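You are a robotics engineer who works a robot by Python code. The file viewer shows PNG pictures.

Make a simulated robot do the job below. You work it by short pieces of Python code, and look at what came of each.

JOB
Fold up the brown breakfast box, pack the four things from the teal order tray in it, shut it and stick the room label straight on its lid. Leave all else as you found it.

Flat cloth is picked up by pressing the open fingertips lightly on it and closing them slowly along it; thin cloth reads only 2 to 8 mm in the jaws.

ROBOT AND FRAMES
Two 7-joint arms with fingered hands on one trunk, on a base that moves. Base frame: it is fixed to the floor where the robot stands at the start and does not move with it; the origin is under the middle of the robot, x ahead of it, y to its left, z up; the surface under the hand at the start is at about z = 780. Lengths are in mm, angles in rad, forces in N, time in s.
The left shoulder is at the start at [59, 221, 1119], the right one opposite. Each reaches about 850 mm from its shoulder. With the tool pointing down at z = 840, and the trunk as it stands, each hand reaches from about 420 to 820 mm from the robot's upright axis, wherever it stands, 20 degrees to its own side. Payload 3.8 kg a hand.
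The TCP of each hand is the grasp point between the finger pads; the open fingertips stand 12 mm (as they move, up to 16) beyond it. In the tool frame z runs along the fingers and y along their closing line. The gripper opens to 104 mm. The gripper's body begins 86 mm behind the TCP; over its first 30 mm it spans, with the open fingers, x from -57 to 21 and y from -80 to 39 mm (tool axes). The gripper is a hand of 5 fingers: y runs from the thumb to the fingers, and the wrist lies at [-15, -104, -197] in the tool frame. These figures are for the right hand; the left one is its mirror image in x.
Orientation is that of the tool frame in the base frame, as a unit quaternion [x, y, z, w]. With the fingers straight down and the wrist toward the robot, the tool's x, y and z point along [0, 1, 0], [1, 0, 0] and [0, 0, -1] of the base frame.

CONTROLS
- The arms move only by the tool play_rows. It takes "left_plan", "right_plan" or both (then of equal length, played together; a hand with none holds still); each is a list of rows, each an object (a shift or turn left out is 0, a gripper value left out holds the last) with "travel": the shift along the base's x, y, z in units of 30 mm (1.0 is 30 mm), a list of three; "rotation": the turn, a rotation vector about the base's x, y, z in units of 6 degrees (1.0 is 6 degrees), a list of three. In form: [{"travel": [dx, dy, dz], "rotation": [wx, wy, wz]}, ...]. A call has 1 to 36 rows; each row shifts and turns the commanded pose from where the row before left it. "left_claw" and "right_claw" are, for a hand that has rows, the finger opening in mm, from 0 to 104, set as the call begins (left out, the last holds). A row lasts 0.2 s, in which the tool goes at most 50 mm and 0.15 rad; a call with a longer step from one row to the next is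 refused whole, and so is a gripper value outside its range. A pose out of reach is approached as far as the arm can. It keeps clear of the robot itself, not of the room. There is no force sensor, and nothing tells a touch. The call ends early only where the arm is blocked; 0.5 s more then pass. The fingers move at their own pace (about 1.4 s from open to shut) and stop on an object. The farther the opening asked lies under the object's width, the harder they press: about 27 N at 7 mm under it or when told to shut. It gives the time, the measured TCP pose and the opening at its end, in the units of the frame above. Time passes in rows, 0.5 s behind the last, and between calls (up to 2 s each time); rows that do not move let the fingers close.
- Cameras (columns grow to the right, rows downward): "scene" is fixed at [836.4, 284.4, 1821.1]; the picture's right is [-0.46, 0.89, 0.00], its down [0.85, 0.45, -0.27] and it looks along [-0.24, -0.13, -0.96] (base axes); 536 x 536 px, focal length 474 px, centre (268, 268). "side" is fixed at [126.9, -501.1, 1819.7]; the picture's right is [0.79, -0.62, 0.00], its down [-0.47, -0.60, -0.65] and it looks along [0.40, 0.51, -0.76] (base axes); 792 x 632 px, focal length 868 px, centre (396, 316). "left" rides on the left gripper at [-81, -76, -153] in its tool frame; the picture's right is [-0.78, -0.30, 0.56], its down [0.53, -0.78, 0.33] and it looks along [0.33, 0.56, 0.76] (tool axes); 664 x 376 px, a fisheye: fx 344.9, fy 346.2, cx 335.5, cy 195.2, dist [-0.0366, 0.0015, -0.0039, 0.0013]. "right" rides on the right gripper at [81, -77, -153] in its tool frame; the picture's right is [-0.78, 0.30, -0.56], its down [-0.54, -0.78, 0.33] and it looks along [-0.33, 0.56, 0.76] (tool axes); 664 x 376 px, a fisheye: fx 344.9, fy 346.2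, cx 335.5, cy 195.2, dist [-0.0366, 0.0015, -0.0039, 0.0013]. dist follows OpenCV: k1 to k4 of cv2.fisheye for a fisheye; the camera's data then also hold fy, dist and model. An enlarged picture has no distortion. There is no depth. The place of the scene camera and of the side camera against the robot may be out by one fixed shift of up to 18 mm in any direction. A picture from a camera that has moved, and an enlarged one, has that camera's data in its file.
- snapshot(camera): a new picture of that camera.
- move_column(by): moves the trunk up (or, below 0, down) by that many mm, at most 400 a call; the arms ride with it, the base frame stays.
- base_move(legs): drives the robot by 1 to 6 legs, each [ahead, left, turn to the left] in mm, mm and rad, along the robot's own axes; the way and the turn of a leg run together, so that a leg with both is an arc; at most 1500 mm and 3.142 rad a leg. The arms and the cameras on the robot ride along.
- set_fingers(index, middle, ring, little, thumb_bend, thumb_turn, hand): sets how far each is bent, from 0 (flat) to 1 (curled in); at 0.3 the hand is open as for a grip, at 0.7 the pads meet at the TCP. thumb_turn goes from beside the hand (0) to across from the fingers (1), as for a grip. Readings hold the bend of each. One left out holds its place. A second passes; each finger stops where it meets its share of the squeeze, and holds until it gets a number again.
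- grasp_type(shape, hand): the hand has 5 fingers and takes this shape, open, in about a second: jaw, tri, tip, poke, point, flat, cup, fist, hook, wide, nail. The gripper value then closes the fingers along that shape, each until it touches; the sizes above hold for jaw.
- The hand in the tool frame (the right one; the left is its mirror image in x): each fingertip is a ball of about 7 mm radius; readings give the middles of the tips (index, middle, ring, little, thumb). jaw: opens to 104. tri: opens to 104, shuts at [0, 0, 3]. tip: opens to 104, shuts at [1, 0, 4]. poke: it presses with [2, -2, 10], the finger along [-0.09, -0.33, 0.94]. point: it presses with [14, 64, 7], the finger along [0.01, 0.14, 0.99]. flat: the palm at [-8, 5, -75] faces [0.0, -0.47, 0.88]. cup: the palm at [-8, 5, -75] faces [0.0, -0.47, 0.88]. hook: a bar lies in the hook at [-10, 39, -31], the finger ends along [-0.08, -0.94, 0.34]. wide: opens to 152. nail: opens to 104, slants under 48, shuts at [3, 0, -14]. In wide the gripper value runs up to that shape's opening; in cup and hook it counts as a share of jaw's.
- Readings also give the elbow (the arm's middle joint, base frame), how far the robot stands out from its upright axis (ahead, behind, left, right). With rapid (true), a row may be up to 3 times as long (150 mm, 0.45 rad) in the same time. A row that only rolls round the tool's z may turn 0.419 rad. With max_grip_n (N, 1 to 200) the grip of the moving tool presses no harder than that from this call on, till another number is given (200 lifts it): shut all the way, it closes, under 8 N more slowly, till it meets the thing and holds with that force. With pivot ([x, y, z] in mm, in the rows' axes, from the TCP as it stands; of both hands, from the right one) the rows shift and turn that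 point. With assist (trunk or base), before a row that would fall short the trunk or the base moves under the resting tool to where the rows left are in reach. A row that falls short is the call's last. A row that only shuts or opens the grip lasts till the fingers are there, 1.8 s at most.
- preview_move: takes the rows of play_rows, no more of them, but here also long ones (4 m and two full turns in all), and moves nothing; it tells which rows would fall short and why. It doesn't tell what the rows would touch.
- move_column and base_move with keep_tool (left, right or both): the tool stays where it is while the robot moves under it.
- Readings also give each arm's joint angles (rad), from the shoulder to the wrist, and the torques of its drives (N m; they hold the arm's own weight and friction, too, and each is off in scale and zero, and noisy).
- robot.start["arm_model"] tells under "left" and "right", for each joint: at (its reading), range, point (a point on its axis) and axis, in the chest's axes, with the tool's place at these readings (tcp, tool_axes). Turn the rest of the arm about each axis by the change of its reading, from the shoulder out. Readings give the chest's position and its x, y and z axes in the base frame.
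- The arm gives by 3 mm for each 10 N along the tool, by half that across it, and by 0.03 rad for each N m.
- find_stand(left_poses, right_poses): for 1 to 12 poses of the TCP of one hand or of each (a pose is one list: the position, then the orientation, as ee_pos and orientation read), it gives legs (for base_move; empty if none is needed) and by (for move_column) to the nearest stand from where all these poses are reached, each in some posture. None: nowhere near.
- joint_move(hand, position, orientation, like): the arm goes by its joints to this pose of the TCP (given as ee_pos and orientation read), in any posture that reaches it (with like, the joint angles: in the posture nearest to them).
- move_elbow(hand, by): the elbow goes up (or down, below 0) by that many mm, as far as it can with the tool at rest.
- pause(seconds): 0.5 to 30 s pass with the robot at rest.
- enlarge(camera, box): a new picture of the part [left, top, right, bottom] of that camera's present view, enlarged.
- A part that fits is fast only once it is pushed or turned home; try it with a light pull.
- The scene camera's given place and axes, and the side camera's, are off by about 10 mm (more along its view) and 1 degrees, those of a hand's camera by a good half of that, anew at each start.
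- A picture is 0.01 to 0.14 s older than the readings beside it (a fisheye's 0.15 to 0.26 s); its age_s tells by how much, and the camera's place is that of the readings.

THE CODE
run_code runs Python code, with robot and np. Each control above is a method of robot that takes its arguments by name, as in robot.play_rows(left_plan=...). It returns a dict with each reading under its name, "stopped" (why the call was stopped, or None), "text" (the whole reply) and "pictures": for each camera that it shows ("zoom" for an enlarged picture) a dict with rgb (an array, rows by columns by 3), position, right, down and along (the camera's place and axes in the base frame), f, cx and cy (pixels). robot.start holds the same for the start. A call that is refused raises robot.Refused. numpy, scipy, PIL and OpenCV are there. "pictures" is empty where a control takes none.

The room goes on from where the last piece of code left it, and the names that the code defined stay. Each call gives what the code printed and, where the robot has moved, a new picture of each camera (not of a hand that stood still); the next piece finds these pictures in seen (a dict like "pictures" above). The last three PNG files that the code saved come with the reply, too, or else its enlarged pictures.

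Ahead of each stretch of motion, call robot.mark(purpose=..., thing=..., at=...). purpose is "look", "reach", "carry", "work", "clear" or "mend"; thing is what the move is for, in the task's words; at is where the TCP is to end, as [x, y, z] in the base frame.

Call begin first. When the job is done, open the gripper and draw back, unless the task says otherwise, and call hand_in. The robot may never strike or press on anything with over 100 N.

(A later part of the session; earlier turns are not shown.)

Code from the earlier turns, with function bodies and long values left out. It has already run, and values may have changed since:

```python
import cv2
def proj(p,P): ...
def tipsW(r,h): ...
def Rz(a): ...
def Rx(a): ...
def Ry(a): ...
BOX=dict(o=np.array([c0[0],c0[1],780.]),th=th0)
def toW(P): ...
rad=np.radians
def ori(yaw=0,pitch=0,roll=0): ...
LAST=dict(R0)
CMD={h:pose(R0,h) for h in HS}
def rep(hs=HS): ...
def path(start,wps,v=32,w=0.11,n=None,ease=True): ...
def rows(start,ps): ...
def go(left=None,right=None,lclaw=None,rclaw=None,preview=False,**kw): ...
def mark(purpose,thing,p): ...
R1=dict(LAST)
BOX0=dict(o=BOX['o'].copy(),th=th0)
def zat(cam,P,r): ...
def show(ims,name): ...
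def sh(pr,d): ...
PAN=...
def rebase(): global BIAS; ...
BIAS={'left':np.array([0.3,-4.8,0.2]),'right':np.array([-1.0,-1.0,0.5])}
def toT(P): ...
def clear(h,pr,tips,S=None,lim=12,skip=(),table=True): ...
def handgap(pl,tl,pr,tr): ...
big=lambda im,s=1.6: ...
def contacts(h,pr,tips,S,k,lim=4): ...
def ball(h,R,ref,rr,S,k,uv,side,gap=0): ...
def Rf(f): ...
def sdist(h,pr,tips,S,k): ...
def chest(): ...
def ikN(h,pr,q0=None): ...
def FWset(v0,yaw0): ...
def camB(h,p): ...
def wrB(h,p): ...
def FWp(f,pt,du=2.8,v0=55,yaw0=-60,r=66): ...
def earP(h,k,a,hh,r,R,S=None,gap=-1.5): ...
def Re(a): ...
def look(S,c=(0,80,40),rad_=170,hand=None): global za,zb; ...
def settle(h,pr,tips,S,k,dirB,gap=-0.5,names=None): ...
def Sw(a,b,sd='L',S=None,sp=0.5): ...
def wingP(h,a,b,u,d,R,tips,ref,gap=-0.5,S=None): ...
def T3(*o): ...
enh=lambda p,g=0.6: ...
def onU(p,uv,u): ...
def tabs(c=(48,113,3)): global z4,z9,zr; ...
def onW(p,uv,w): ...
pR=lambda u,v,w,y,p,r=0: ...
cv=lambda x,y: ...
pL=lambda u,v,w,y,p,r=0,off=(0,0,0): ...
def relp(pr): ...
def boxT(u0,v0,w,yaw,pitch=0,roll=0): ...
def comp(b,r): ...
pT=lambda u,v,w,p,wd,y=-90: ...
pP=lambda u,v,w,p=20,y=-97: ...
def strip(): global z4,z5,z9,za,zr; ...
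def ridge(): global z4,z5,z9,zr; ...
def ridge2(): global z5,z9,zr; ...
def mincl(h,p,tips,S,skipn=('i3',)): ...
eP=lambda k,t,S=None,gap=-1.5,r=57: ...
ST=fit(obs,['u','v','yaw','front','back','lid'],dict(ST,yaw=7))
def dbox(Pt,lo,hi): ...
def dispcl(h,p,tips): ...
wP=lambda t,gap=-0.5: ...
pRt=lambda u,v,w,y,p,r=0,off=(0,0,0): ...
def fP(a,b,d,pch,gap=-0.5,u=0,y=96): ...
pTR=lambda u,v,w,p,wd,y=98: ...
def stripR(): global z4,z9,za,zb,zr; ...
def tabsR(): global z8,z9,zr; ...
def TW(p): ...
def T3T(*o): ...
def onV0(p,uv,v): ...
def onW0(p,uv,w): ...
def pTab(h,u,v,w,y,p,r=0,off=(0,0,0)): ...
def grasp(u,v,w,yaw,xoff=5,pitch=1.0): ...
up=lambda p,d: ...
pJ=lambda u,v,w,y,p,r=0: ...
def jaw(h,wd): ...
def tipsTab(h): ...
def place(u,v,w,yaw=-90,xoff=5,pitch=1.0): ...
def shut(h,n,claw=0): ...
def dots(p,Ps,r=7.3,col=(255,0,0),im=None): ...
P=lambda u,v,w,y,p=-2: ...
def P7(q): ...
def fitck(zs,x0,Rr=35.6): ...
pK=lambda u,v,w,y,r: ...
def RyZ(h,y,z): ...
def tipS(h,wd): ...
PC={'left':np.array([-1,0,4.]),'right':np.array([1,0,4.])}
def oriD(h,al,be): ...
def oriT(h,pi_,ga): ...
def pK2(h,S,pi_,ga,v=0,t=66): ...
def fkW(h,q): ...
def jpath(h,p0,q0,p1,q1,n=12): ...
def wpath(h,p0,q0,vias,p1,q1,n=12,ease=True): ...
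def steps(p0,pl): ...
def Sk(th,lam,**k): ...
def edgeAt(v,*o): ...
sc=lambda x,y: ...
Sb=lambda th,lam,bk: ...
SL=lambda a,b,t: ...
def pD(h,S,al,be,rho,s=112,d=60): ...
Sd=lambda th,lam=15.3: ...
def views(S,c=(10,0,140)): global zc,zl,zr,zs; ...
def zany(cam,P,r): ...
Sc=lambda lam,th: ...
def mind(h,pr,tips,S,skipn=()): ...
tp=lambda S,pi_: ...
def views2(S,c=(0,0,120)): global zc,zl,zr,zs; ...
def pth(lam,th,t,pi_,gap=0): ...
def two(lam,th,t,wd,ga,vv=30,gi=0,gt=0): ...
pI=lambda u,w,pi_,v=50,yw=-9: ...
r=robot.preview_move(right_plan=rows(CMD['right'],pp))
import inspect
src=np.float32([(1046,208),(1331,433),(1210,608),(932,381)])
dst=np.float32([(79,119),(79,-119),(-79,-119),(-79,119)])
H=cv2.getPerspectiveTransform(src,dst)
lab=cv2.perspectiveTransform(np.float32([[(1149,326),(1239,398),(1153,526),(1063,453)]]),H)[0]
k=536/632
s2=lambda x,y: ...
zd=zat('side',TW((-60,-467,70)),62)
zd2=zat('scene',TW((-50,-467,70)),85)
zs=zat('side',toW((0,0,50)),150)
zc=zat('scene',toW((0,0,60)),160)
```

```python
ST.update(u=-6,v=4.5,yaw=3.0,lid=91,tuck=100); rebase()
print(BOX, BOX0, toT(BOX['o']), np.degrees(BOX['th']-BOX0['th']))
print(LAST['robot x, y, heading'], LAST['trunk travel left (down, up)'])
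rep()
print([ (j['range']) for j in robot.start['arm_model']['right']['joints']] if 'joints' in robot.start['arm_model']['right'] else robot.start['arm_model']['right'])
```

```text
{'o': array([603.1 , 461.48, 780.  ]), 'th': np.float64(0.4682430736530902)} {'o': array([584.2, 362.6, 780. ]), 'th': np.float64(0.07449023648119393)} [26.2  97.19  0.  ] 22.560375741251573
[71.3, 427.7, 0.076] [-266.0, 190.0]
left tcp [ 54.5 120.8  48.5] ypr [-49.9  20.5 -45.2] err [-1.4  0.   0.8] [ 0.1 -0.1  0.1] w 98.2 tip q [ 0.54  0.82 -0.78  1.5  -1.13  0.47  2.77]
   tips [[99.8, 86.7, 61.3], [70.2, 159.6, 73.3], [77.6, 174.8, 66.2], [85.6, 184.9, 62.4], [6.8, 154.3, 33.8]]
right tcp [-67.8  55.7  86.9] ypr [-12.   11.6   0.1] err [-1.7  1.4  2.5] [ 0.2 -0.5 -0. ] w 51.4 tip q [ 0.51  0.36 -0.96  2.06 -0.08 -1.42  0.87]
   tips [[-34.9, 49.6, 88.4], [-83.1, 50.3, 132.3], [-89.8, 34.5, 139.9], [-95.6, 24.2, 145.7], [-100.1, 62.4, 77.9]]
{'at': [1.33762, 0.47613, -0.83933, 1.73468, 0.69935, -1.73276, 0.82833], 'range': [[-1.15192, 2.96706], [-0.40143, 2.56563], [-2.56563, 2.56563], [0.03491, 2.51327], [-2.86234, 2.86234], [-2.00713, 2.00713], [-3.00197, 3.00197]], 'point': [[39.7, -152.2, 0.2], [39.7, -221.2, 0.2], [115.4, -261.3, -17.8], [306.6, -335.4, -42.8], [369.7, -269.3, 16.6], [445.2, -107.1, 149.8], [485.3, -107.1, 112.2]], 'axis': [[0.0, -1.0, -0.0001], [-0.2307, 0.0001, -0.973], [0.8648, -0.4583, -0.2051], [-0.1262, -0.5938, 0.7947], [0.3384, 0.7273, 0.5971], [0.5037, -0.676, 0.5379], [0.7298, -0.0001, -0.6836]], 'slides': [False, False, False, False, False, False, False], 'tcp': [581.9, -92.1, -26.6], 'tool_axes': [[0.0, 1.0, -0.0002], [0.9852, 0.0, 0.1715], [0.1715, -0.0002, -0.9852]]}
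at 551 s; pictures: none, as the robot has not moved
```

```python
def oL(tilt,dl,roll=0):
    "pinch frame: label plane nose-down by tilt about its width axis, hand turned dl about the closing line"
    return Rx(rad(roll))@Ry(rad(tilt))@Rz(rad(dl))@ori(0,90,0)
def pD(u,v,w,tilt,dl): 
    R=Rz(BOX0['th'])@oL(tilt,dl); return TW((u,v,w))-R@PC['right'],R
def pB(u,v,w,tilt,dl,yaw=0,roll=0):
    R=Rz(BOX['th'])@Rz(rad(yaw))@oL(tilt,dl,roll); return toW(np.array((u,v,w),float))-R@PC['right'],R
S=dict(ST,lid=88)
for tilt in (10,15,20,25):
  for dl in (0,-15,-30):
    p1=pD(-75,-467,73.3,tilt,dl); p2=pB(-46,-20,85+103*np.sin(rad(tilt)),tilt,dl)
    print(tilt,dl,ikN('right',p1),dispcl('right',p1,tipS('right',24)),clear('right',p1,tipS('right',24),S,25))
    print('     ',ikN('right',p2),clear('right',p2,tipS('right',20),S,25))
```

```text
10 0 (array([ 0.33,  1.22, -1.3 ,  0.99, -1.66, -1.57,  3.  ]), np.float64(14.3), np.float64(21.5), array([-604., -263.,  288.])) (5, 'i3') {'table:flange': 5, 'table:cam': 20, 'table:wrist': 24}
      (array([ 0.45,  0.67, -1.22,  1.64, -1.91, -1.05,  2.49]), np.float64(0.0), np.float64(0.0), array([-513., -189.,  184.])) {'table:wrist': -17, 'front:t2': -10, 'tuck:t2': -10, 'lid:t3': -9, 'lid:t2': -8, 'tuck:t3': -3, 'front:t1': 1, 'front:t3': 5, 'lid:t1': 8, 'tuck:t1': 8, 'front:r2': 15, 'front:m2': 16, 'table:flange': 16, 'front:r3': 17, 'front:m3': 18, 'front:l2': 19, 'lid:m2': 19, 'tuck:m2': 19, 'front:l3': 20, 'lid:m3': 20, 'tuck:m3': 20, 'lid:r2': 21, 'tuck:r2': 21, 'lid:r3': 22, 'tuck:r3': 22, 'front:l1': 24, 'table:cam': 24}
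10 -15 (array([-0.02,  1.18, -0.81,  1.2 , -1.63, -1.46,  3.  ]), np.float64(1.3), np.float64(2.0), array([-633., -250.,  279.])) (5, 'i3') {'table:cam': -5, 'table:flange': 5, 'table:bracket': 11, 'table:wrist': 22}
      (array([ 0.36,  0.54, -1.17,  1.63, -1.82, -1.16,  2.17]), np.float64(0.0), np.float64(0.0), array([-512., -154.,  159.])) {'table:wrist': -17, 'front:t2': -11, 'tuck:t2': -11, 'lid:t3': -9, 'lid:t2': -8, 'front:t1': -3, 'tuck:t3': -2, 'lid:t1': 5, 'tuck:t1': 5, 'front:t3': 7, 'table:flange': 15, 'front:m2': 17, 'front:m3': 18, 'front:r2': 19, 'lid:m2': 19, 'tuck:m2': 19, 'table:cam': 19, 'front:r3': 20, 'lid:m3': 21, 'tuck:m3': 21, 'lid:r2': 25, 'tuck:r2': 25}
10 -30 (array([-0.12,  1.1 , -0.61,  1.32, -1.53, -1.44,  2.71]), np.float64(0.0), np.float64(0.0), array([-642., -235.,  260.])) (5, 'i3') {'table:cam': -17, 'table:flange': -2, 'table:bracket': -1, 'table:wrist': 5}
      (array([ 0.36,  0.39, -1.17,  1.55, -1.77, -1.33,  1.92]), np.float64(0.0), np.float64(0.0), array([-494., -116.,  143.])) {'table:wrist': -19, 'tuck:t2': -11, 'front:t2': -10, 'front:t1': -9, 'lid:t3': -9, 'lid:t2': -7, 'lid:t1': -1, 'tuck:t1': -1, 'tuck:t3': 1, 'front:t3': 10, 'table:cam': 12, 'table:flange': 13, 'front:m2': 16, 'front:m3': 17, 'lid:m2': 18, 'tuck:m2': 18, 'lid:m3': 19, 'tuck:m3': 19, 'front:r2': 20, 'front:r3': 21}
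15 0 (array([ 0.32,  1.3 , -1.3 ,  1.1 , -1.66, -1.49,  3.  ]), np.float64(13.1), np.float64(19.8), array([-614., -270.,  309.])) (5, 'i3') {'table:flange': 19}
      (array([ 0.37,  0.7 , -1.11,  1.76, -1.85, -0.89,  2.4 ]), np.float64(0.0), np.float64(0.0), array([-532., -191.,  183.])) {'lid:t2': -4, 'tuck:t2': -4, 'front:t2': -2, 'lid:t3': -2, 'tuck:t3': -1, 'front:t3': 5, 'front:t1': 6, 'table:wrist': 11, 'lid:t1': 12, 'tuck:t1': 12}
15 -15 (array([-0.15,  1.24, -0.68,  1.3 , -1.62, -1.36,  2.99]), np.float64(0.0), np.float64(0.0), array([-646., -253.,  296.])) (5, 'i3') {'table:cam': 9, 'table:flange': 19, 'table:bracket': 25}
      (array([ 0.32,  0.58, -1.1 ,  1.75, -1.73, -1.04,  2.04]), np.float64(0.0), np.float64(0.0), array([-525., -159.,  161.])) {'lid:t2': -5, 'tuck:t2': -4, 'front:t2': -3, 'lid:t3': -2, 'tuck:t3': 0, 'front:t1': 2, 'front:t3': 6, 'lid:t1': 9, 'tuck:t1': 9, 'table:wrist': 11}
15 -30 (array([-0.17,  1.18, -0.62,  1.42, -1.45, -1.4 ,  2.64]), np.float64(0.0), np.float64(0.0), array([-648., -245.,  281.])) (5, 'i3') {'table:cam': -7, 'table:bracket': 10, 'table:flange': 11, 'table:wrist': 14}
      (array([ 0.34,  0.43, -1.15,  1.66, -1.68, -1.26,  1.79]), np.float64(0.0), np.float64(0.0), array([-502., -125.,  145.])) {'lid:t2': -6, 'front:t1': -4, 'tuck:t2': -4, 'front:t2': -3, 'lid:t3': -3, 'lid:t1': 2, 'tuck:t3': 2, 'tuck:t1': 2, 'table:wrist': 8, 'front:t3': 9}
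20 0 (array([ 0.29,  1.37, -1.28,  1.2 , -1.66, -1.4 ,  3.  ]), np.float64(12.3), np.float64(18.6), array([-622., -274.,  329.])) (4, 'i3') {}
      (array([ 0.26,  0.7 , -0.96,  1.86, -1.77, -0.72,  2.28]), np.float64(0.0), np.float64(0.0), array([-551., -184.,  179.])) {'lid:t2': 7, 'tuck:t2': 7, 'front:t2': 9, 'lid:t3': 9, 'tuck:t3': 9, 'front:t3': 12, 'front:t1': 16, 'lid:t1': 21, 'tuck:t1': 21}
20 -15 (array([-0.19,  1.33, -0.69,  1.39, -1.54, -1.31,  2.95]), np.float64(0.0), np.float64(0.0), array([-647., -262.,  320.])) (4, 'i3') {'table:cam': 22}
      (array([ 0.28,  0.6 , -1.04,  1.86, -1.61, -0.94,  1.9 ]), np.float64(0.0), np.float64(0.0), array([-536., -161.,  162.])) {'lid:t2': 6, 'tuck:t2': 7, 'front:t2': 8, 'lid:t3': 9, 'tuck:t3': 9, 'front:t3': 12, 'front:t1': 13, 'lid:t1': 18, 'tuck:t1': 18}
20 -30 (array([-0.19,  1.27, -0.64,  1.5 , -1.36, -1.36,  2.59]), np.float64(0.0), np.float64(0.0), array([-649., -255.,  304.])) (4, 'i3') {'table:cam': 4, 'table:bracket': 21, 'table:wrist': 25}
      (array([ 0.33,  0.46, -1.12,  1.77, -1.57, -1.2 ,  1.65]), np.float64(0.0), np.float64(0.0), array([-508., -132.,  148.])) {'lid:t2': 5, 'tuck:t2': 6, 'lid:t3': 7, 'front:t2': 8, 'front:t1': 8, 'tuck:t3': 9, 'lid:t1': 12, 'tuck:t1': 12, 'front:t3': 13}
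25 0 (array([ 0.24,  1.44, -1.23,  1.29, -1.66, -1.3 ,  3.  ]), np.float64(11.8), np.float64(17.8), array([-629., -277.,  348.])) (4, 'i3') {}
      (array([ 0.13,  0.65, -0.76,  1.96, -1.66, -0.52,  2.1 ]), np.float64(0.0), np.float64(0.0), array([-572., -164.,  166.])) {'lid:t2': 18, 'tuck:t2': 18, 'front:t2': 19, 'lid:t3': 20, 'tuck:t3': 20, 'front:t3': 21}
25 -15 (array([-0.2 ,  1.43, -0.72,  1.47, -1.46, -1.26,  2.92]), np.float64(0.0), np.float64(0.0), array([-645., -271.,  345.])) (4, 'i3') {}
      (array([ 0.25,  0.61, -0.98,  1.95, -1.45, -0.87,  1.73]), np.float64(0.0), np.float64(0.0), array([-543., -162.,  163.])) {'lid:t2': 17, 'tuck:t2': 17, 'front:t2': 19, 'lid:t3': 19, 'tuck:t3': 19, 'front:t3': 21, 'front:t1': 25}
25 -30 (array([-0.2 ,  1.36, -0.68,  1.57, -1.27, -1.33,  2.54]), np.float64(0.0), np.float64(0.0), array([-647., -265.,  328.])) (4, 'i3') {'table:cam': 15}
      (array([ 0.34,  0.48, -1.11,  1.86, -1.44, -1.17,  1.51]), np.float64(0.0), np.float64(0.0), array([-510., -138.,  151.])) {'lid:t2': 15, 'tuck:t2': 16, 'front:t2': 18, 'lid:t3': 18, 'tuck:t3': 18, 'front:t1': 20, 'front:t3': 21, 'lid:t1': 23, 'tuck:t1': 23}
at 551 s; pictures: none, as the robot has not moved
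```

```python
pPl=pB(-42,-20,85+100*np.sin(rad(21)),21,-22)
print(ikN('right',pPl),clear('right',pPl,tipS('right',0),S,25))
def pP(u,v,w,y,p,r=0,off=(-1,0,11)): 
    R=Rz(BOX['th'])@ori(y,p,r); return toW(np.array((u,v,w),float))-R@np.array(off,float),R
for y in (-45,-60,-75,-90):
  for p_ in (0,15,30):
    for pt in [(45,-20,85),(-50,-20,85)]:
        pl=pP(*pt,y,p_); q=ikN('left',pl)
        print(y,p_,pt,q[0].round(2),q[1:],handgap(pl,tipS('left',0),pPl,tipS('right',0)) if pt[0]>0 else '')
print(BIAS)
```

```text
(array([ 0.31,  0.53, -1.08,  1.83, -1.55, -1.05,  1.74]), np.float64(0.0), np.float64(0.0), array([-522., -148.,  155.])) {'lid:t2': 14, 'front:t1': 15, 'tuck:t2': 16, 'front:t2': 17, 'lid:t3': 17, 'lid:t1': 17, 'tuck:t1': 17, 'tuck:t3': 20, 'front:t3': 24}
-45 0 (45, -20, 85) [ 0.65 -0.09 -0.43  1.47 -2.86  1.35  3.  ] (np.float64(28.6), np.float64(14.2), array([-221.,  302.,  179.])) (42, 't1', 'i3')
-45 0 (-50, -20, 85) [ 0.4  -0.12 -0.53  1.82 -2.86  1.46  3.  ] (np.float64(62.3), np.float64(23.9), array([-286.,  315.,  144.])) 
-45 15 (45, -20, 85) [ 0.41 -0.13 -0.34  1.68 -2.86  1.11  3.  ] (np.float64(51.8), np.float64(13.4), array([-280.,  315.,  146.])) (16, 'cam', 'palm')
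-45 15 (-50, -20, 85) [ 0.13 -0.19 -0.46  2.   -2.86  1.18  3.  ] (np.float64(93.4), np.float64(24.0), array([-362.,  325.,  128.])) 
-45 30 (45, -20, 85) [ 0.18 -0.35 -0.16  1.76 -2.86  0.78  2.72] (np.float64(39.0), np.float64(12.3), array([-361.,  287.,  141.])) (-6, 'cam', 'palm')
-45 30 (-50, -20, 85) [-0.17 -0.4  -0.31  2.01 -2.86  0.75  2.64] (np.float64(42.0), np.float64(16.6), array([-457.,  307.,  147.])) 
-60 0 (45, -20, 85) [ 0.74  0.02 -0.5   1.41 -2.73  1.32  3.  ] (np.float64(0.7), np.float64(1.1), array([-191.,  322.,  193.])) (47, 't1', 'i3')
-60 0 (-50, -20, 85) [ 0.49 -0.05 -0.52  1.74 -2.86  1.46  3.  ] (np.float64(12.0), np.float64(6.0), array([-257.,  324.,  152.])) 
-60 15 (45, -20, 85) [ 0.5  -0.01 -0.35  1.6  -2.76  1.11  2.86] (np.float64(0.0), np.float64(0.0), array([-244.,  337.,  154.])) (27, 'cam', 'palm')
-60 15 (-50, -20, 85) [ 0.26 -0.05 -0.45  1.9  -2.86  1.18  2.96] (np.float64(19.0), np.float64(5.0), array([-313.,  349.,  128.])) 
-60 30 (45, -20, 85) [ 0.31 -0.09 -0.22  1.68 -2.64  0.85  2.58] (np.float64(0.0), np.float64(0.0), array([-299.,  341.,  133.])) (18, 'cam', 'palm')
-60 30 (-50, -20, 85) [ 0.01 -0.21 -0.29  1.96 -2.83  0.88  2.57] (np.float64(0.0), np.float64(0.0), array([-394.,  338.,  126.])) 
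-75 0 (45, -20, 85) [ 1.05  0.31 -0.97  1.31 -2.13  1.1   2.97] (np.float64(0.0), np.float64(0.0), array([-121.,  374.,  258.])) (54, 't1', 'i3')
-75 0 (-50, -20, 85) [ 0.62  0.11 -0.62  1.68 -2.59  1.4   2.96] (np.float64(0.0), np.float64(0.0), array([-210.,  352.,  170.])) 
-75 15 (45, -20, 85) [ 0.73  0.29 -0.63  1.48 -2.25  0.98  2.76] (np.float64(0.0), np.float64(0.0), array([-172.,  393.,  195.])) (51, 'cam', 'palm')
-75 15 (-50, -20, 85) [ 0.39  0.09 -0.47  1.82 -2.58  1.18  2.77] (np.float64(0.0), np.float64(0.0), array([-265.,  374.,  138.])) 
-75 30 (45, -20, 85) [ 0.62  0.4  -0.66  1.54 -2.01  0.65  2.59] (np.float64(0.0), np.float64(0.0), array([-187.,  434.,  184.])) (57, 'cam', 'palm')
-75 30 (-50, -20, 85) [ 0.21  0.11 -0.38  1.87 -2.4   0.91  2.54] (np.float64(0.0), np.float64(0.0), array([-307.,  399.,  124.])) 
-90 0 (45, -20, 85) [ 1.27  0.36 -1.27  1.17 -1.67  0.98  2.63] (np.float64(0.0), np.float64(0.0), array([-97., 373., 309.])) (60, 't1', 'i3')
-90 0 (-50, -20, 85) [ 0.99  0.39 -1.05  1.58 -2.06  1.13  2.91] (np.float64(0.0), np.float64(0.0), array([-127.,  397.,  247.])) 
-90 15 (45, -20, 85) [ 1.11  0.48 -1.16  1.3  -1.54  0.78  2.45] (np.float64(0.0), np.float64(0.0), array([-109.,  416.,  278.])) (63, 'i1', 'i3')
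-90 15 (-50, -20, 85) [ 0.83  0.5  -0.96  1.69 -1.98  0.87  2.77] (np.float64(0.0), np.float64(0.0), array([-148.,  442.,  223.])) 
-90 30 (45, -20, 85) [ 0.9   0.51 -0.97  1.32 -1.31  0.67  2.09] (np.float64(0.0), np.float64(0.0), array([-135.,  438.,  238.])) (62, 'i1', 'i3')
-90 30 (-50, -20, 85) [ 0.79  0.64 -1.04  1.71 -1.64  0.51  2.48] (np.float64(0.0), np.float64(0.0), array([-154.,  481.,  228.])) 
{'left': array([0., 0., 0.]), 'right': array([0., 0., 0.])}
at 551 s; pictures: none, as the robot has not moved
```

```python
L0=CMD['left']; R0=CMD['right']
Lh=pP(45,120,165,-72,22,-10)
lw=[sh(L0,(4,8,22)), (sh(L0,(2,10,72))[0], SL(L0,Lh,0.35)[1]), Lh]
lp=path(L0,lw,v=26,w=0.11)
R1=(sh(R0,(-22,-22,50))[0],Rz(BOX['th'])@ori(-16,20,0))
rp=path(R0,[sh(R0,(-1,0,14)),R1],v=12,w=0.06,n=len(lp))
print(len(lp))
S=dict(ST,lid=88)
for i in range(0,len(lp),2): print(i,clear('left',lp[i],tipS('left',100),S,8),clear('right',rp[i],tipS('right',51),S,4),handgap(lp[i],tipS('left',100),rp[i],tipS('right',51)))
r=robot.preview_move(left_plan=rows(L0,lp),right_plan=rows(R0,rp)); print(r['text'][:300])
```

```text
Traceback (most recent call last):
  File "code315", line 4, in <module>
    lp=path(L0,lw,v=26,w=0.11)
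  File "code14", line 20, in path
    K=[start]+list(wps); P=np.array([k[0] for k in K]); Rs=Rot.from_matrix([k[1] for k in K])
                                                           ~~~~~~~~~~~~~~~^^^^^^^^^^^^^^^^^^^
ValueError: setting an array element with a sequence. The requested array has an inhomogeneous shape after 2 dimensions. The detected shape was (4, 3) + inhomogeneous part.
at 551 s; pictures: none, as the robot has not moved
```

```python
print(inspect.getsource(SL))
lw=[sh(L0,(4,8,22)), (sh(L0,(2,10,72))[0], SL(L0[1],Lh[1],0.35)), Lh]
lp=path(L0,lw,v=26,w=0.11)
R1=(sh(R0,(-22,-22,50))[0],Rz(BOX['th'])@ori(-16,20,0))
rp=path(R0,[sh(R0,(-1,0,14)),R1],v=12,w=0.06,n=len(lp))
print(len(lp))
S=dict(ST,lid=88)
for i in range(0,len(lp),2): print(i,clear('left',lp[i],tipS('left',100),S,8),clear('right',rp[i],tipS('right',51),S,4),handgap(lp[i],tipS('left',100),rp[i],tipS('right',51)))
r=robot.preview_move(left_plan=rows(L0,lp),right_plan=rows(R0,rp)); print(r['text'][:300])
```

```text
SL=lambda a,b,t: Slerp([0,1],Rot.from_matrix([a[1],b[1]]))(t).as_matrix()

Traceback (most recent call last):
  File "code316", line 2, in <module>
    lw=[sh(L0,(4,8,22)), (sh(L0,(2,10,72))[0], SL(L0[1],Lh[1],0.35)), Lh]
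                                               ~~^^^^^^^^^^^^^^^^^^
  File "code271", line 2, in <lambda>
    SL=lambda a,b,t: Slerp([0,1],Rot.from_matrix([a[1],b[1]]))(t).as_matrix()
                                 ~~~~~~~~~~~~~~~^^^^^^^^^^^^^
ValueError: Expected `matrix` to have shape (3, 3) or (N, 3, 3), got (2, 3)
at 551 s; pictures: none, as the robot has not moved
```

```python
lw=[sh(L0,(4,8,22)), (sh(L0,(2,10,72))[0], SL(L0,Lh,0.35)), Lh]
lp=path(L0,lw,v=26,w=0.11)
R1=(sh(R0,(-22,-22,50))[0],Rz(BOX['th'])@ori(-16,20,0))
rp=path(R0,[sh(R0,(-1,0,14)),R1],v=12,w=0.06,n=len(lp))
print(len(lp))
S=dict(ST,lid=88)
for i in range(0,len(lp),2): print(i,clear('left',lp[i],tipS('left',100),S,8),clear('right',rp[i],tipS('right',51),S,4),handgap(lp[i],tipS('left',100),rp[i],tipS('right',51)))
r=robot.preview_move(left_plan=rows(L0,lp),right_plan=rows(R0,rp)); print(r['text'][:300])
```

```text
11
0 {} {'lid:i3': -3} (110, 't3', 'i3')
2 {} {} (113, 't3', 'i3')
4 {} {} (118, 'i3', 'i1')
6 {} {} (116, 'i3', 'i1')
8 {} {} (115, 'i3', 'i1')
10 {} {} (115, 'i3', 'i1')
every row is in reach
left fingertips at the last pose, as now bent (base frame): [[628.0, 557.0, 975.0], [584.0, 619.0, 996.0], [592.0, 636.0, 999.0], [598.0, 647.0, 1002.0], [546.0, 630.0, 932.0]]
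right fingertips at the last pose, as now bent (base frame): [[541.0, 456.0, 921.0], [491.0, 439.0, 9
at 551 s; pictures: scene, side
```

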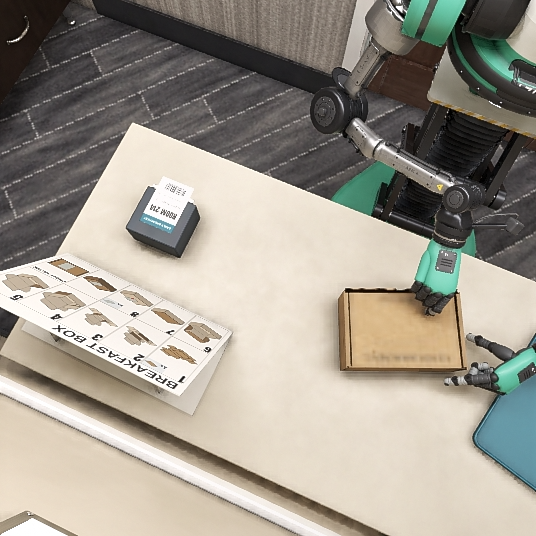

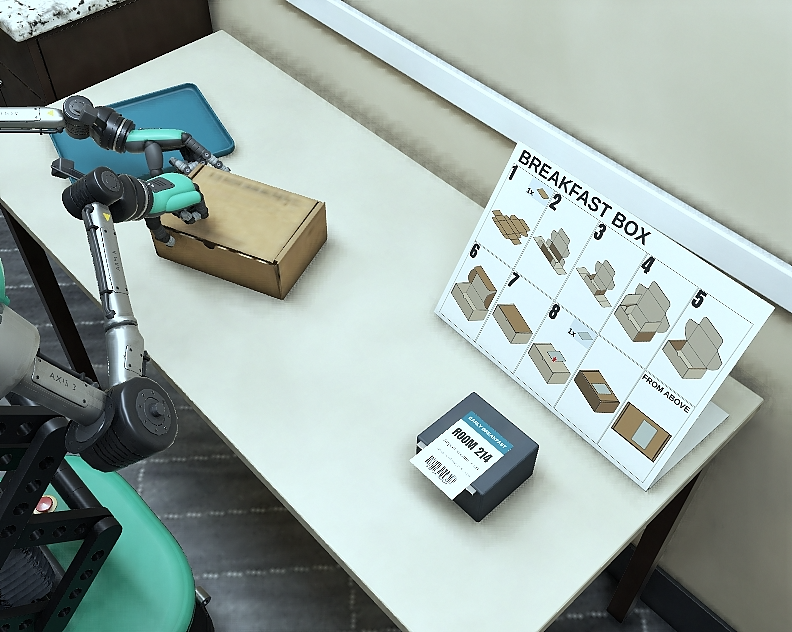

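```python
mark('clear','brown breakfast box',rp[-1][0])
go(left=lp,right=rp); rep()
zs=zat('side',toW((0,0,50)),150); zc=zat('scene',toW((0,0,60)),160)
show([zs,big(zc['rgb'],632/536)],'c.png')
zl=zany('left',toW((-10,20,85)),150); zr=zany('right',toW((-20,20,85)),130); show([zl,zr],'b.png')
```

```text
left tcp [ 45.5 124.6 174. ] ypr [-71.8  22.  -10.1] err [-0.8 -0.2 -0.9] [-0.1  0.1  0.2] w 98.2 tip q [ 0.86  1.01 -0.87  1.83 -1.52  0.68  2.84]
   tips [[65.8, 73.6, 193.2], [54.1, 149.1, 215.1], [67.8, 161.1, 218.0], [78.8, 167.6, 222.1], [24.3, 176.3, 151.9]]
right tcp [-89.5  31.5 133.5] ypr [-15.9  20.1  -0.1] err [-1.4 -0.8 -0.9] [-0.1 -0.1  0.1] w 51.3 tip q [ 0.46  0.45 -0.94  2.26 -0.22 -1.47  0.93]
   tips [[-58.6, 22.5, 141.2], [-111.4, 29.0, 176.3], [-120.2, 14.1, 183.5], [-127.5, 4.4, 188.7], [-119.6, 39.9, 119.7]]
at 554 s; pictures: scene, right, left, side, c.png, b.png
```

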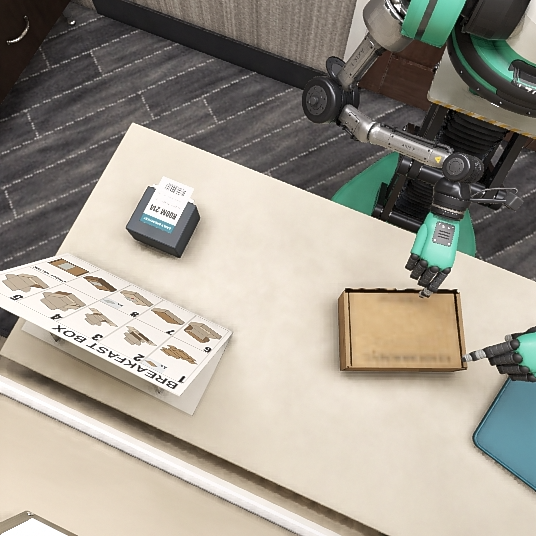

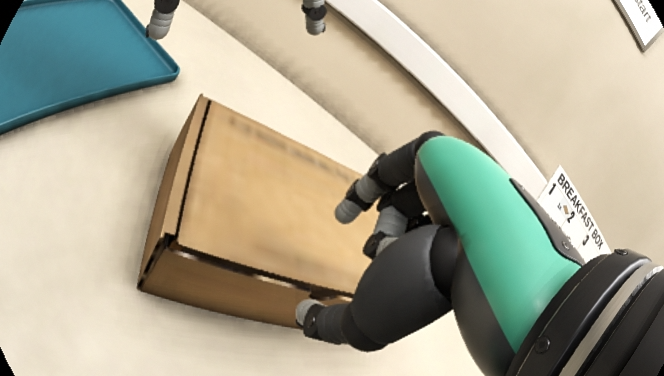

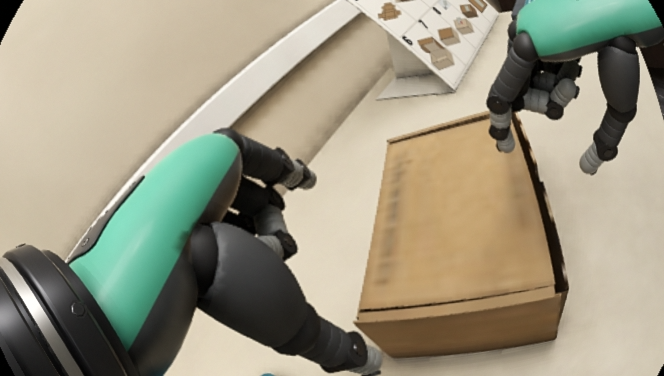

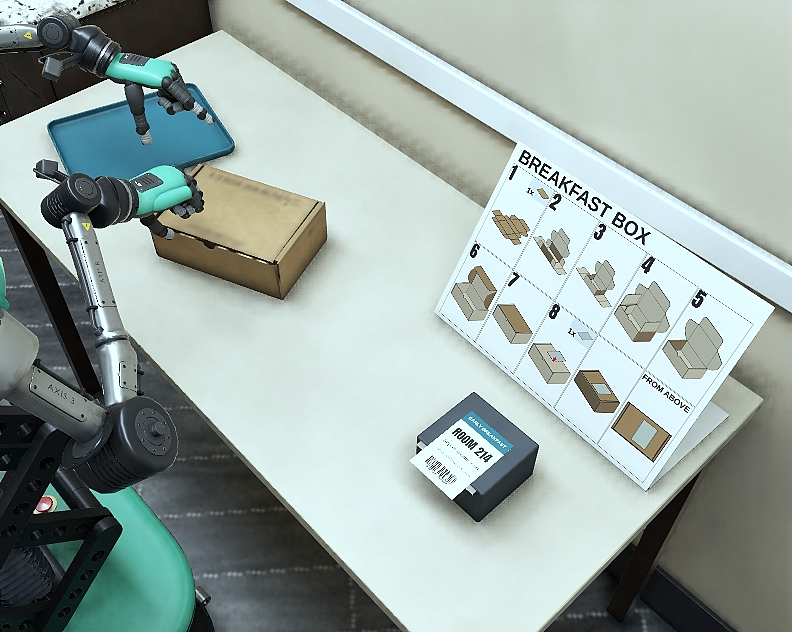

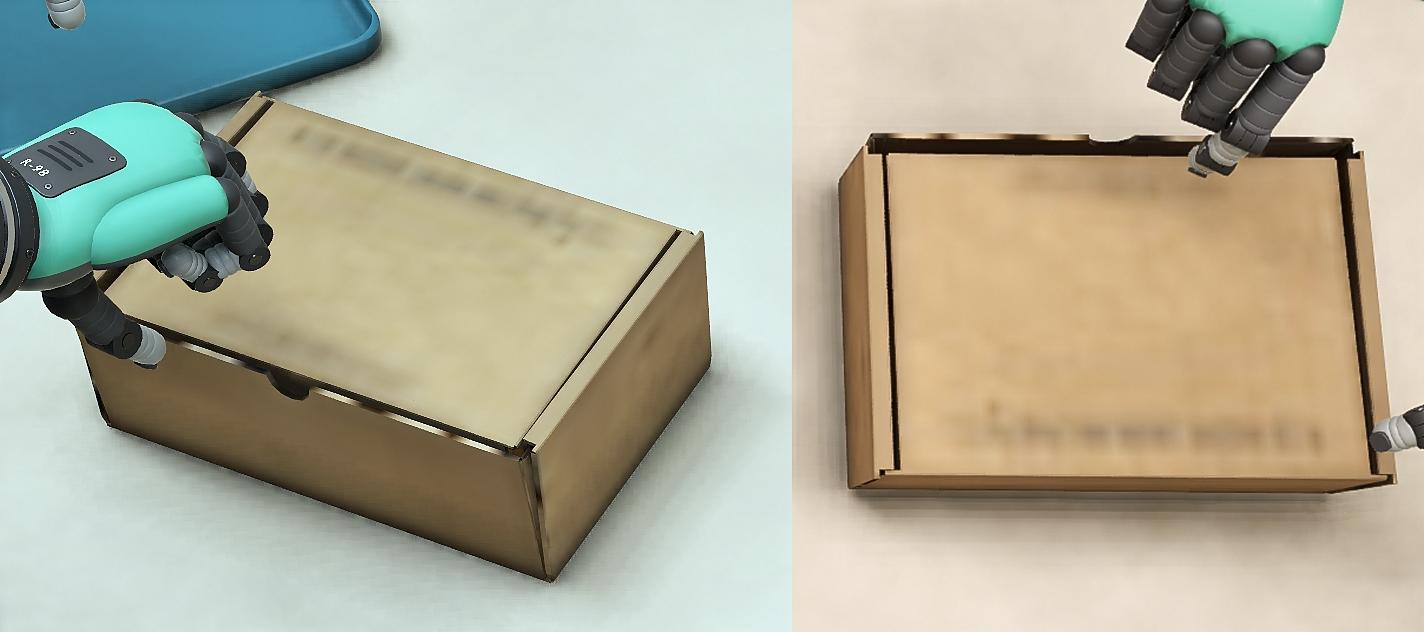

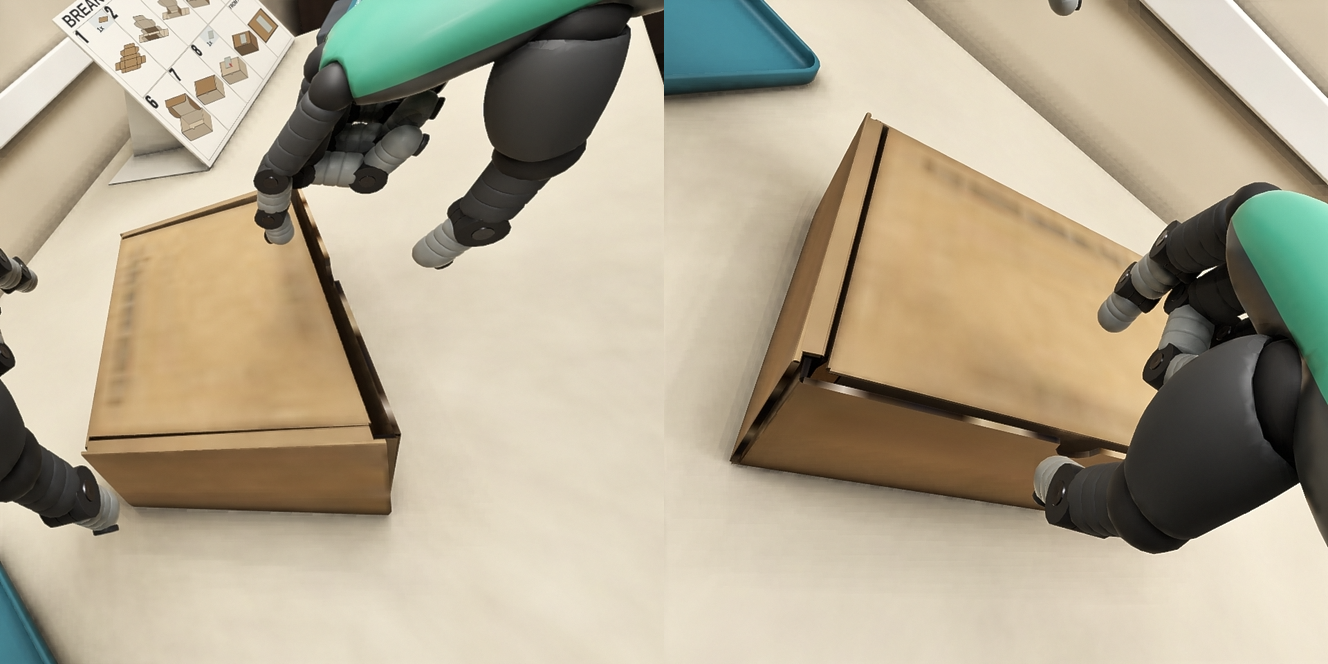

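```python
for n,a_,b_ in [('lid FR',(513,446),(888,154)),('lid BR',(679,230),(901,469)),('lid BL',(266,97),(1371,474)),('sideR top front out',(535,447),(868,153))]:
    print(n,T3((zs,a_),(zc,s2(*b_))))
print('lid FL',T3((zl,(369,425)),(zr,(829-664,367)),(zc,s2(1337,158))))
print('front top L',T3((zl,(400,433)),(zr,(803-664,380)),(zc,s2(1352,139))))
Pg=pD(-73,-467.3,76,20,-22)
Ppre=pD(-73-42,-467.3+12,76+12,20,-22)
R0=CMD['right']
mid=(TW((-135,-190,150)),SL(R0,Ppre,0.55))
rp=path(R0,[mid,pD(-73-70,-467.3+50,76+34,22,-22),Ppre],v=44,w=0.13); print(len(rp))
for i in range(0,len(rp),2): print(i,toT(rp[i][0]).round(0),clear('right',rp[i],tipS('right',51),S,25),dispcl('right',rp[i],tipS('right',40)))
r=robot.preview_move(right_plan=rows(R0,rp+path(Ppre,[Pg,pD(-60,-467,130,22,-22)],v=15))); print(r['text'][:700])
```

```text
lid FR (array([ -74.5, -107.8,   80.2]), 0.2)
lid BR (array([  75.2, -108.7,   85. ]), 1.1)
lid BL (array([ 73.8, 110.3,  86.8]), 1.6)
sideR top front out (array([ -74. , -118.4,   83.7]), 0.2)
lid FL (array([-75.4, 107.3,  81.2]), 1.7)
front top L (array([-84.7, 114.3,  84.4]), 1.3)
18
0 [-69.  88. 135.] {} (451, 'palm')
2 [-84.  45. 141.] {} (414, 'l1')
4 [-106.  -30.  147.] {} (350, 'l1')
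6 [-124. -107.  150.] {} (289, 'l1')
8 [-135. -185.  150.] {} (233, 'l1')
10 [-140. -267.  145.] {} (165, 't3')
12 [-145. -349.  130.] {} (97, 't3')
14 [-147. -419.  111.] {} (58, 't3')
16 [-123. -451.   92.] {} (33, 't3')
right hand would fall short: row 5, 6, 7, 8, 9, 10, 11 (row 5: joint 4 at its end (1 is at the shoulder); short by 28.0 mm and 0.052 rad; another posture of the arm reaches the last pose; with assist the robot looks for a place from which the rows are in reach)
right fingertips at the last pose, as now bent (base frame): [[570.0, -108.0, 941.0], [509.0, -101.0, 925.0], [496.0, -114.0, 928.0], [486.0, -124.0, 930.0], [544.0, -109.0, 879.0]]
at 554 s; pictures: scene, side
```

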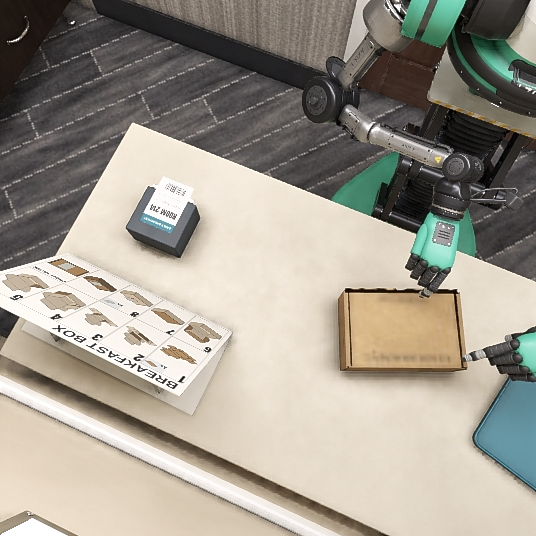

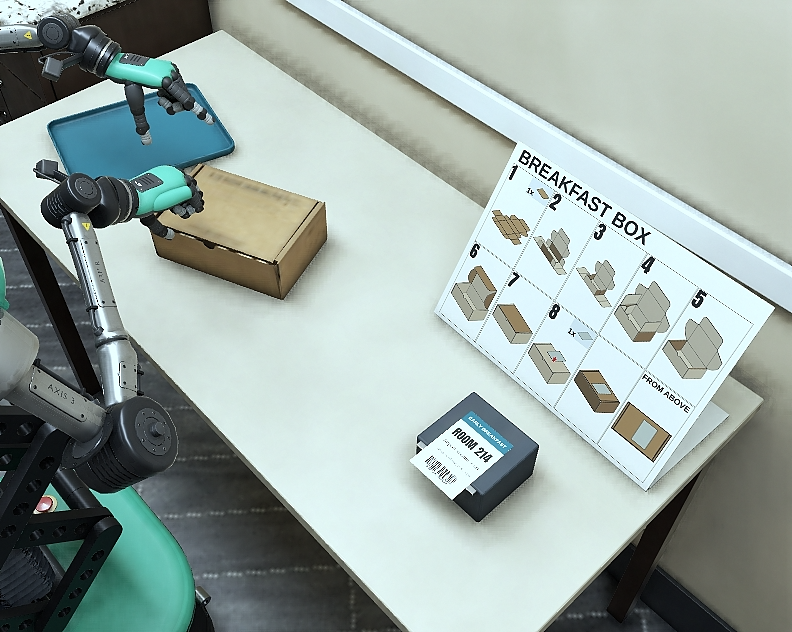

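```python
ST.update(lid=89.3)
for u1,u2 in [(-55,-80),(-40,-60),(-70,-90)]:
    w1=(TW((u1,-50,140)),SL(R0,Ppre,0.4)); w2=(TW((u2,-230,122)),SL(R0,Ppre,0.85))
    rp=path(R0,[w1,w2,pD(-73-62,-467.3+62,76+24,21,-22),Ppre],v=44,w=0.13); 
    q=LAST['right_joint angles']; out=[]
    for p in rp:
        q,e1,e2,el=ikN('right',p,q); out.append((round(q[3],2),e1))
    cl=[min(list(clear('right',p,tipS('right',51),ST,40).values())+[40]) for p in rp]
    print(u1,u2,len(rp),out,cl,[dispcl('right',p,tipS('right',40))[0] for p in rp[-7:]])
    r=robot.preview_move(right_plan=rows(R0,rp+path(Ppre,[Pg,pD(-60,-467,130,22,-22)],v=15))); print(r['text'][:260])
    if 'every row' in r['text']: break
```

```text
-55 -80 18 [(np.float64(2.26), np.float64(0.0)), (np.float64(2.29), np.float64(0.0)), (np.float64(2.32), np.float64(0.0)), (np.float64(2.36), np.float64(0.0)), (np.float64(2.38), np.float64(0.0)), (np.float64(2.38), np.float64(0.0)), (np.float64(2.37), np.float64(0.0)), (np.float64(2.32), np.float64(0.0)), (np.float64(2.26), np.float64(0.0)), (np.float64(2.17), np.float64(0.0)), (np.float64(2.12), np.float64(0.0)), (np.float64(2.07), np.float64(0.0)), (np.float64(2.0), np.float64(0.0)), (np.float64(1.92), np.float64(0.0)), (np.float64(1.81), np.float64(0.0)), (np.float64(1.71), np.float64(0.0)), (np.float64(1.64), np.float64(0.0)), (np.float64(1.61), np.float64(0.0))] [40, 40, 40, 40, 40, 40, 40, 40, 40, 40, 40, 40, 40, 40, 40, 40, 40, 40] [108, 88, 65, 51, 40, 32, 29]
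every row is in reach
right fingertips at the last pose, as now bent (base frame): [[570.0, -108.0, 941.0], [509.0, -101.0, 925.0], [496.0, -115.0, 927.0], [486.0, -124.0, 930.0], [544.0, -110.0, 879.0]]
at 554 s; pictures: scene, side
```

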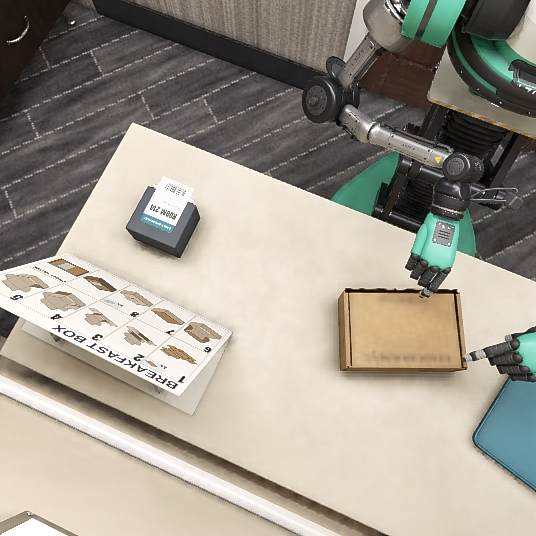

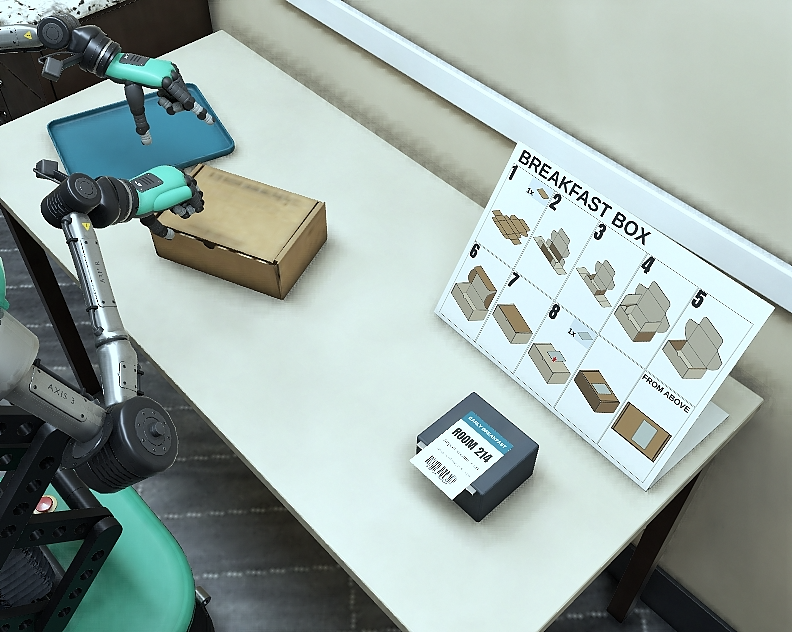

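```python
Ppre=pD(-110,-457,83,20,-22)
w1=(TW((-55,-50,140)),SL(R0,Ppre,0.4)); w2=(TW((-80,-230,122)),SL(R0,Ppre,0.85))
rp=path(R0,[w1,w2,pD(-73-58,-467.3+62,76+22,21,-22),Ppre],v=44,w=0.13)
print([dispcl('right',p,tipS('right',30))[0] for p in rp[-7:]],[clear('right',p,tipS('right',30),ST,25) for p in rp[-3:]])
mark('reach','room label',Pg[0])
go(right=rp,rclaw=28); rep(['right']); print(tipsTab('right'))
zr=zany('right',TW((-75,-467,74)),70); zs=zat('side',TW((-70,-467,70)),90); zc=zat('scene',TW((-60,-467,70)),110)
show([zr],'b.png'); show([zs,big(zc['rgb'],632/536)],'c.png')
```

```text
[106, 84, 59, 45, 33, 24, 21] [{}, {}, {}]
right tcp [-342.3 -457.7   84.3] ypr [-43.1  71.6  -7.3] err [-0.6 -0.1 -0.1] [-0.  -0.3  0.3] w 28.5 tip q [-0.24  1.44 -0.79  1.58 -1.35 -1.5   2.77]
   tips [[-334.0, -463.0, 102.1], [-380.6, -431.8, 96.0], [-398.2, -437.7, 99.1], [-410.3, -440.9, 100.4], [-346.9, -457.0, 62.2]]
[[-104.6, -458.5, 102.1], [-159.6, -447.5, 96.0], [-173.6, -459.7, 99.1], [-183.6, -467.4, 100.4], [-118.8, -458.0, 62.2]]
at 558 s; pictures: scene, right, side, b.png, c.png
```

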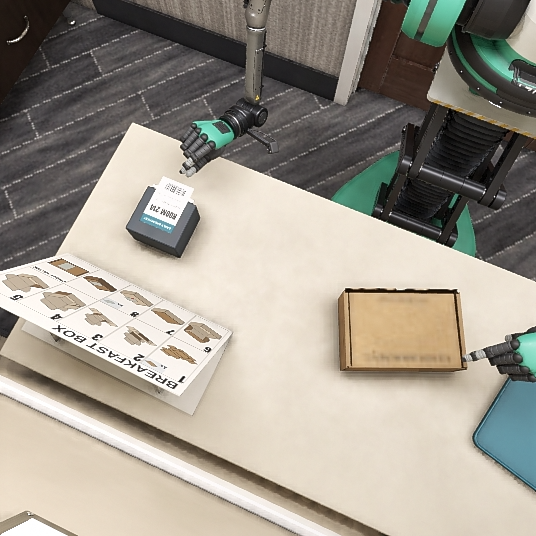

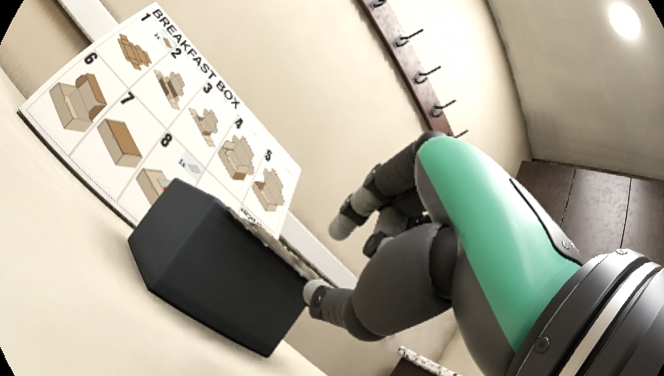

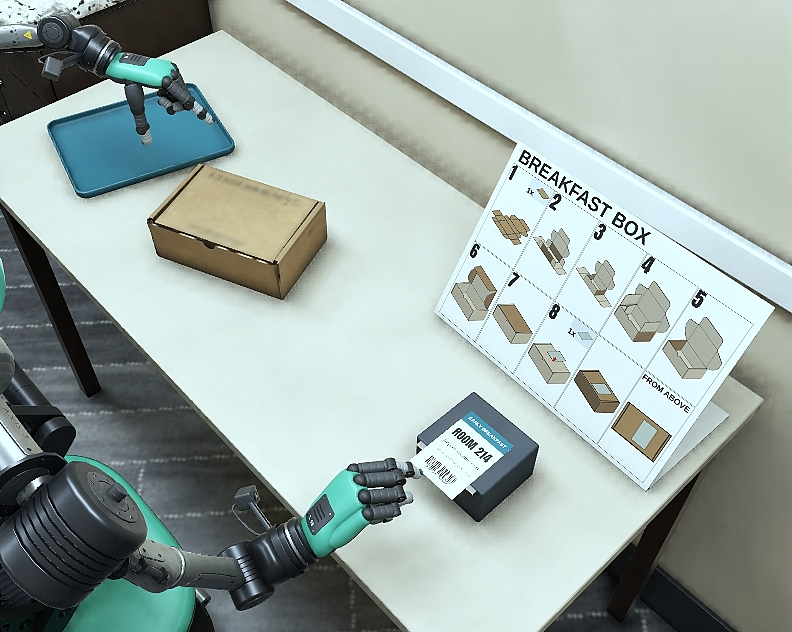

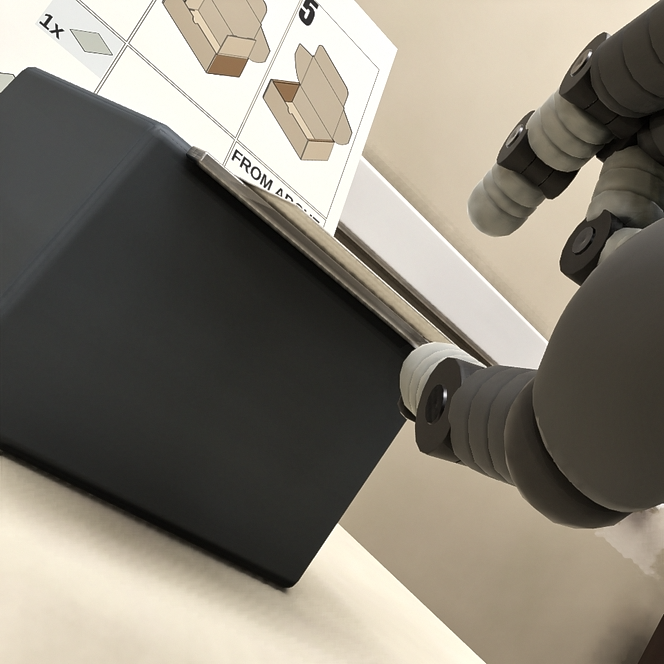

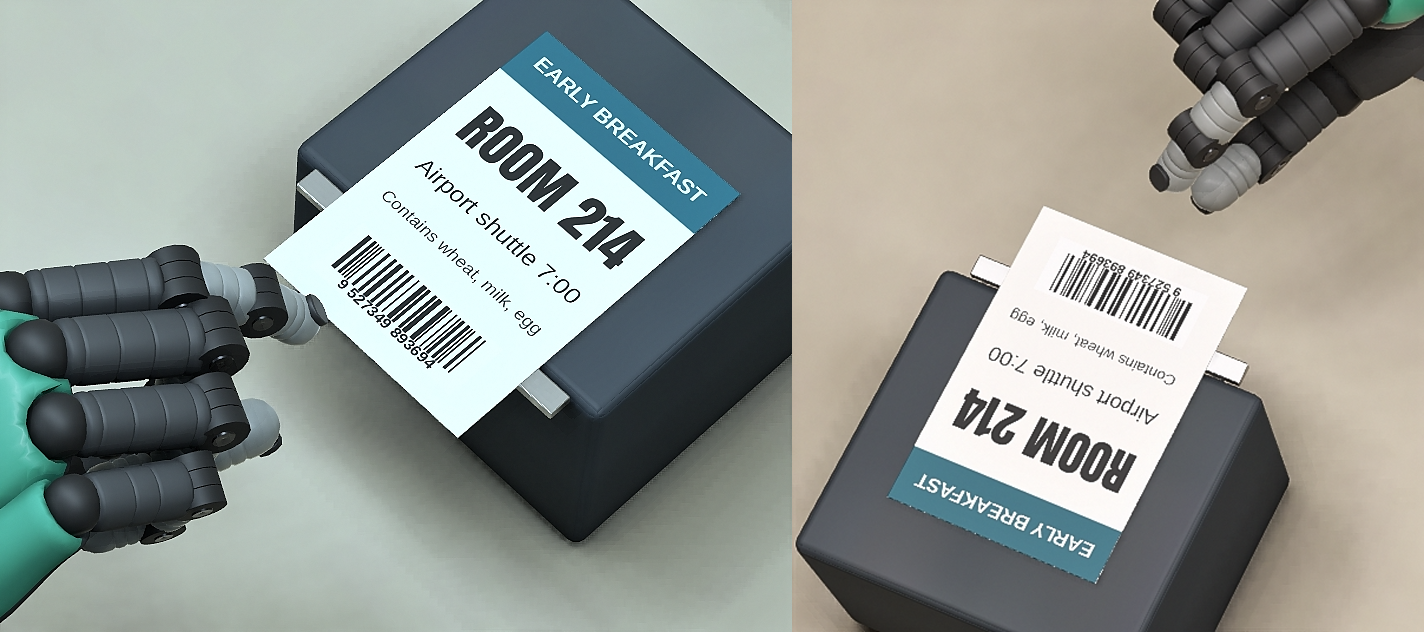

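```python
print('index',T3T((zs,(301,325)),(zc,s2(1174,176))),T3T((zs,(301,325)),(zc,s2(1174,176)),(zr,(495,209))))
print('thumb',T3T((zs,(257,421)),(zc,s2(1212,189))))
def dots(p,P,col=(255,0,0)):
    im=np.asarray(p['rgb']).astype(np.uint8).copy()
    for q in proj(p,np.array(P)): cv2.circle(im,(int(q[0]),int(q[1])),3,col,-1)
    return im
Pts=[TW(x) for x in [(-86.5,-429.2,73.4),(-86.2,-505.5,73.4),(-62.3,-417.5,73),(-62,-517.4,72.5),(27.7,-429,73.5)]]+list(tipsW(LAST,'right')[[0,4]])
show([dots(zr,Pts)],'b.png'); show([dots(zs,Pts),big(dots(zc,Pts),632/536)],'c.png')
```

```text
index (array([-104.3, -461.1,   97.6]), 0.6) (array([-104.4, -460.7,  101.6]), 2.4)
thumb (array([-118.8, -460.2,   61.9]), 0.6)
at 558 s; pictures: b.png, c.png
```

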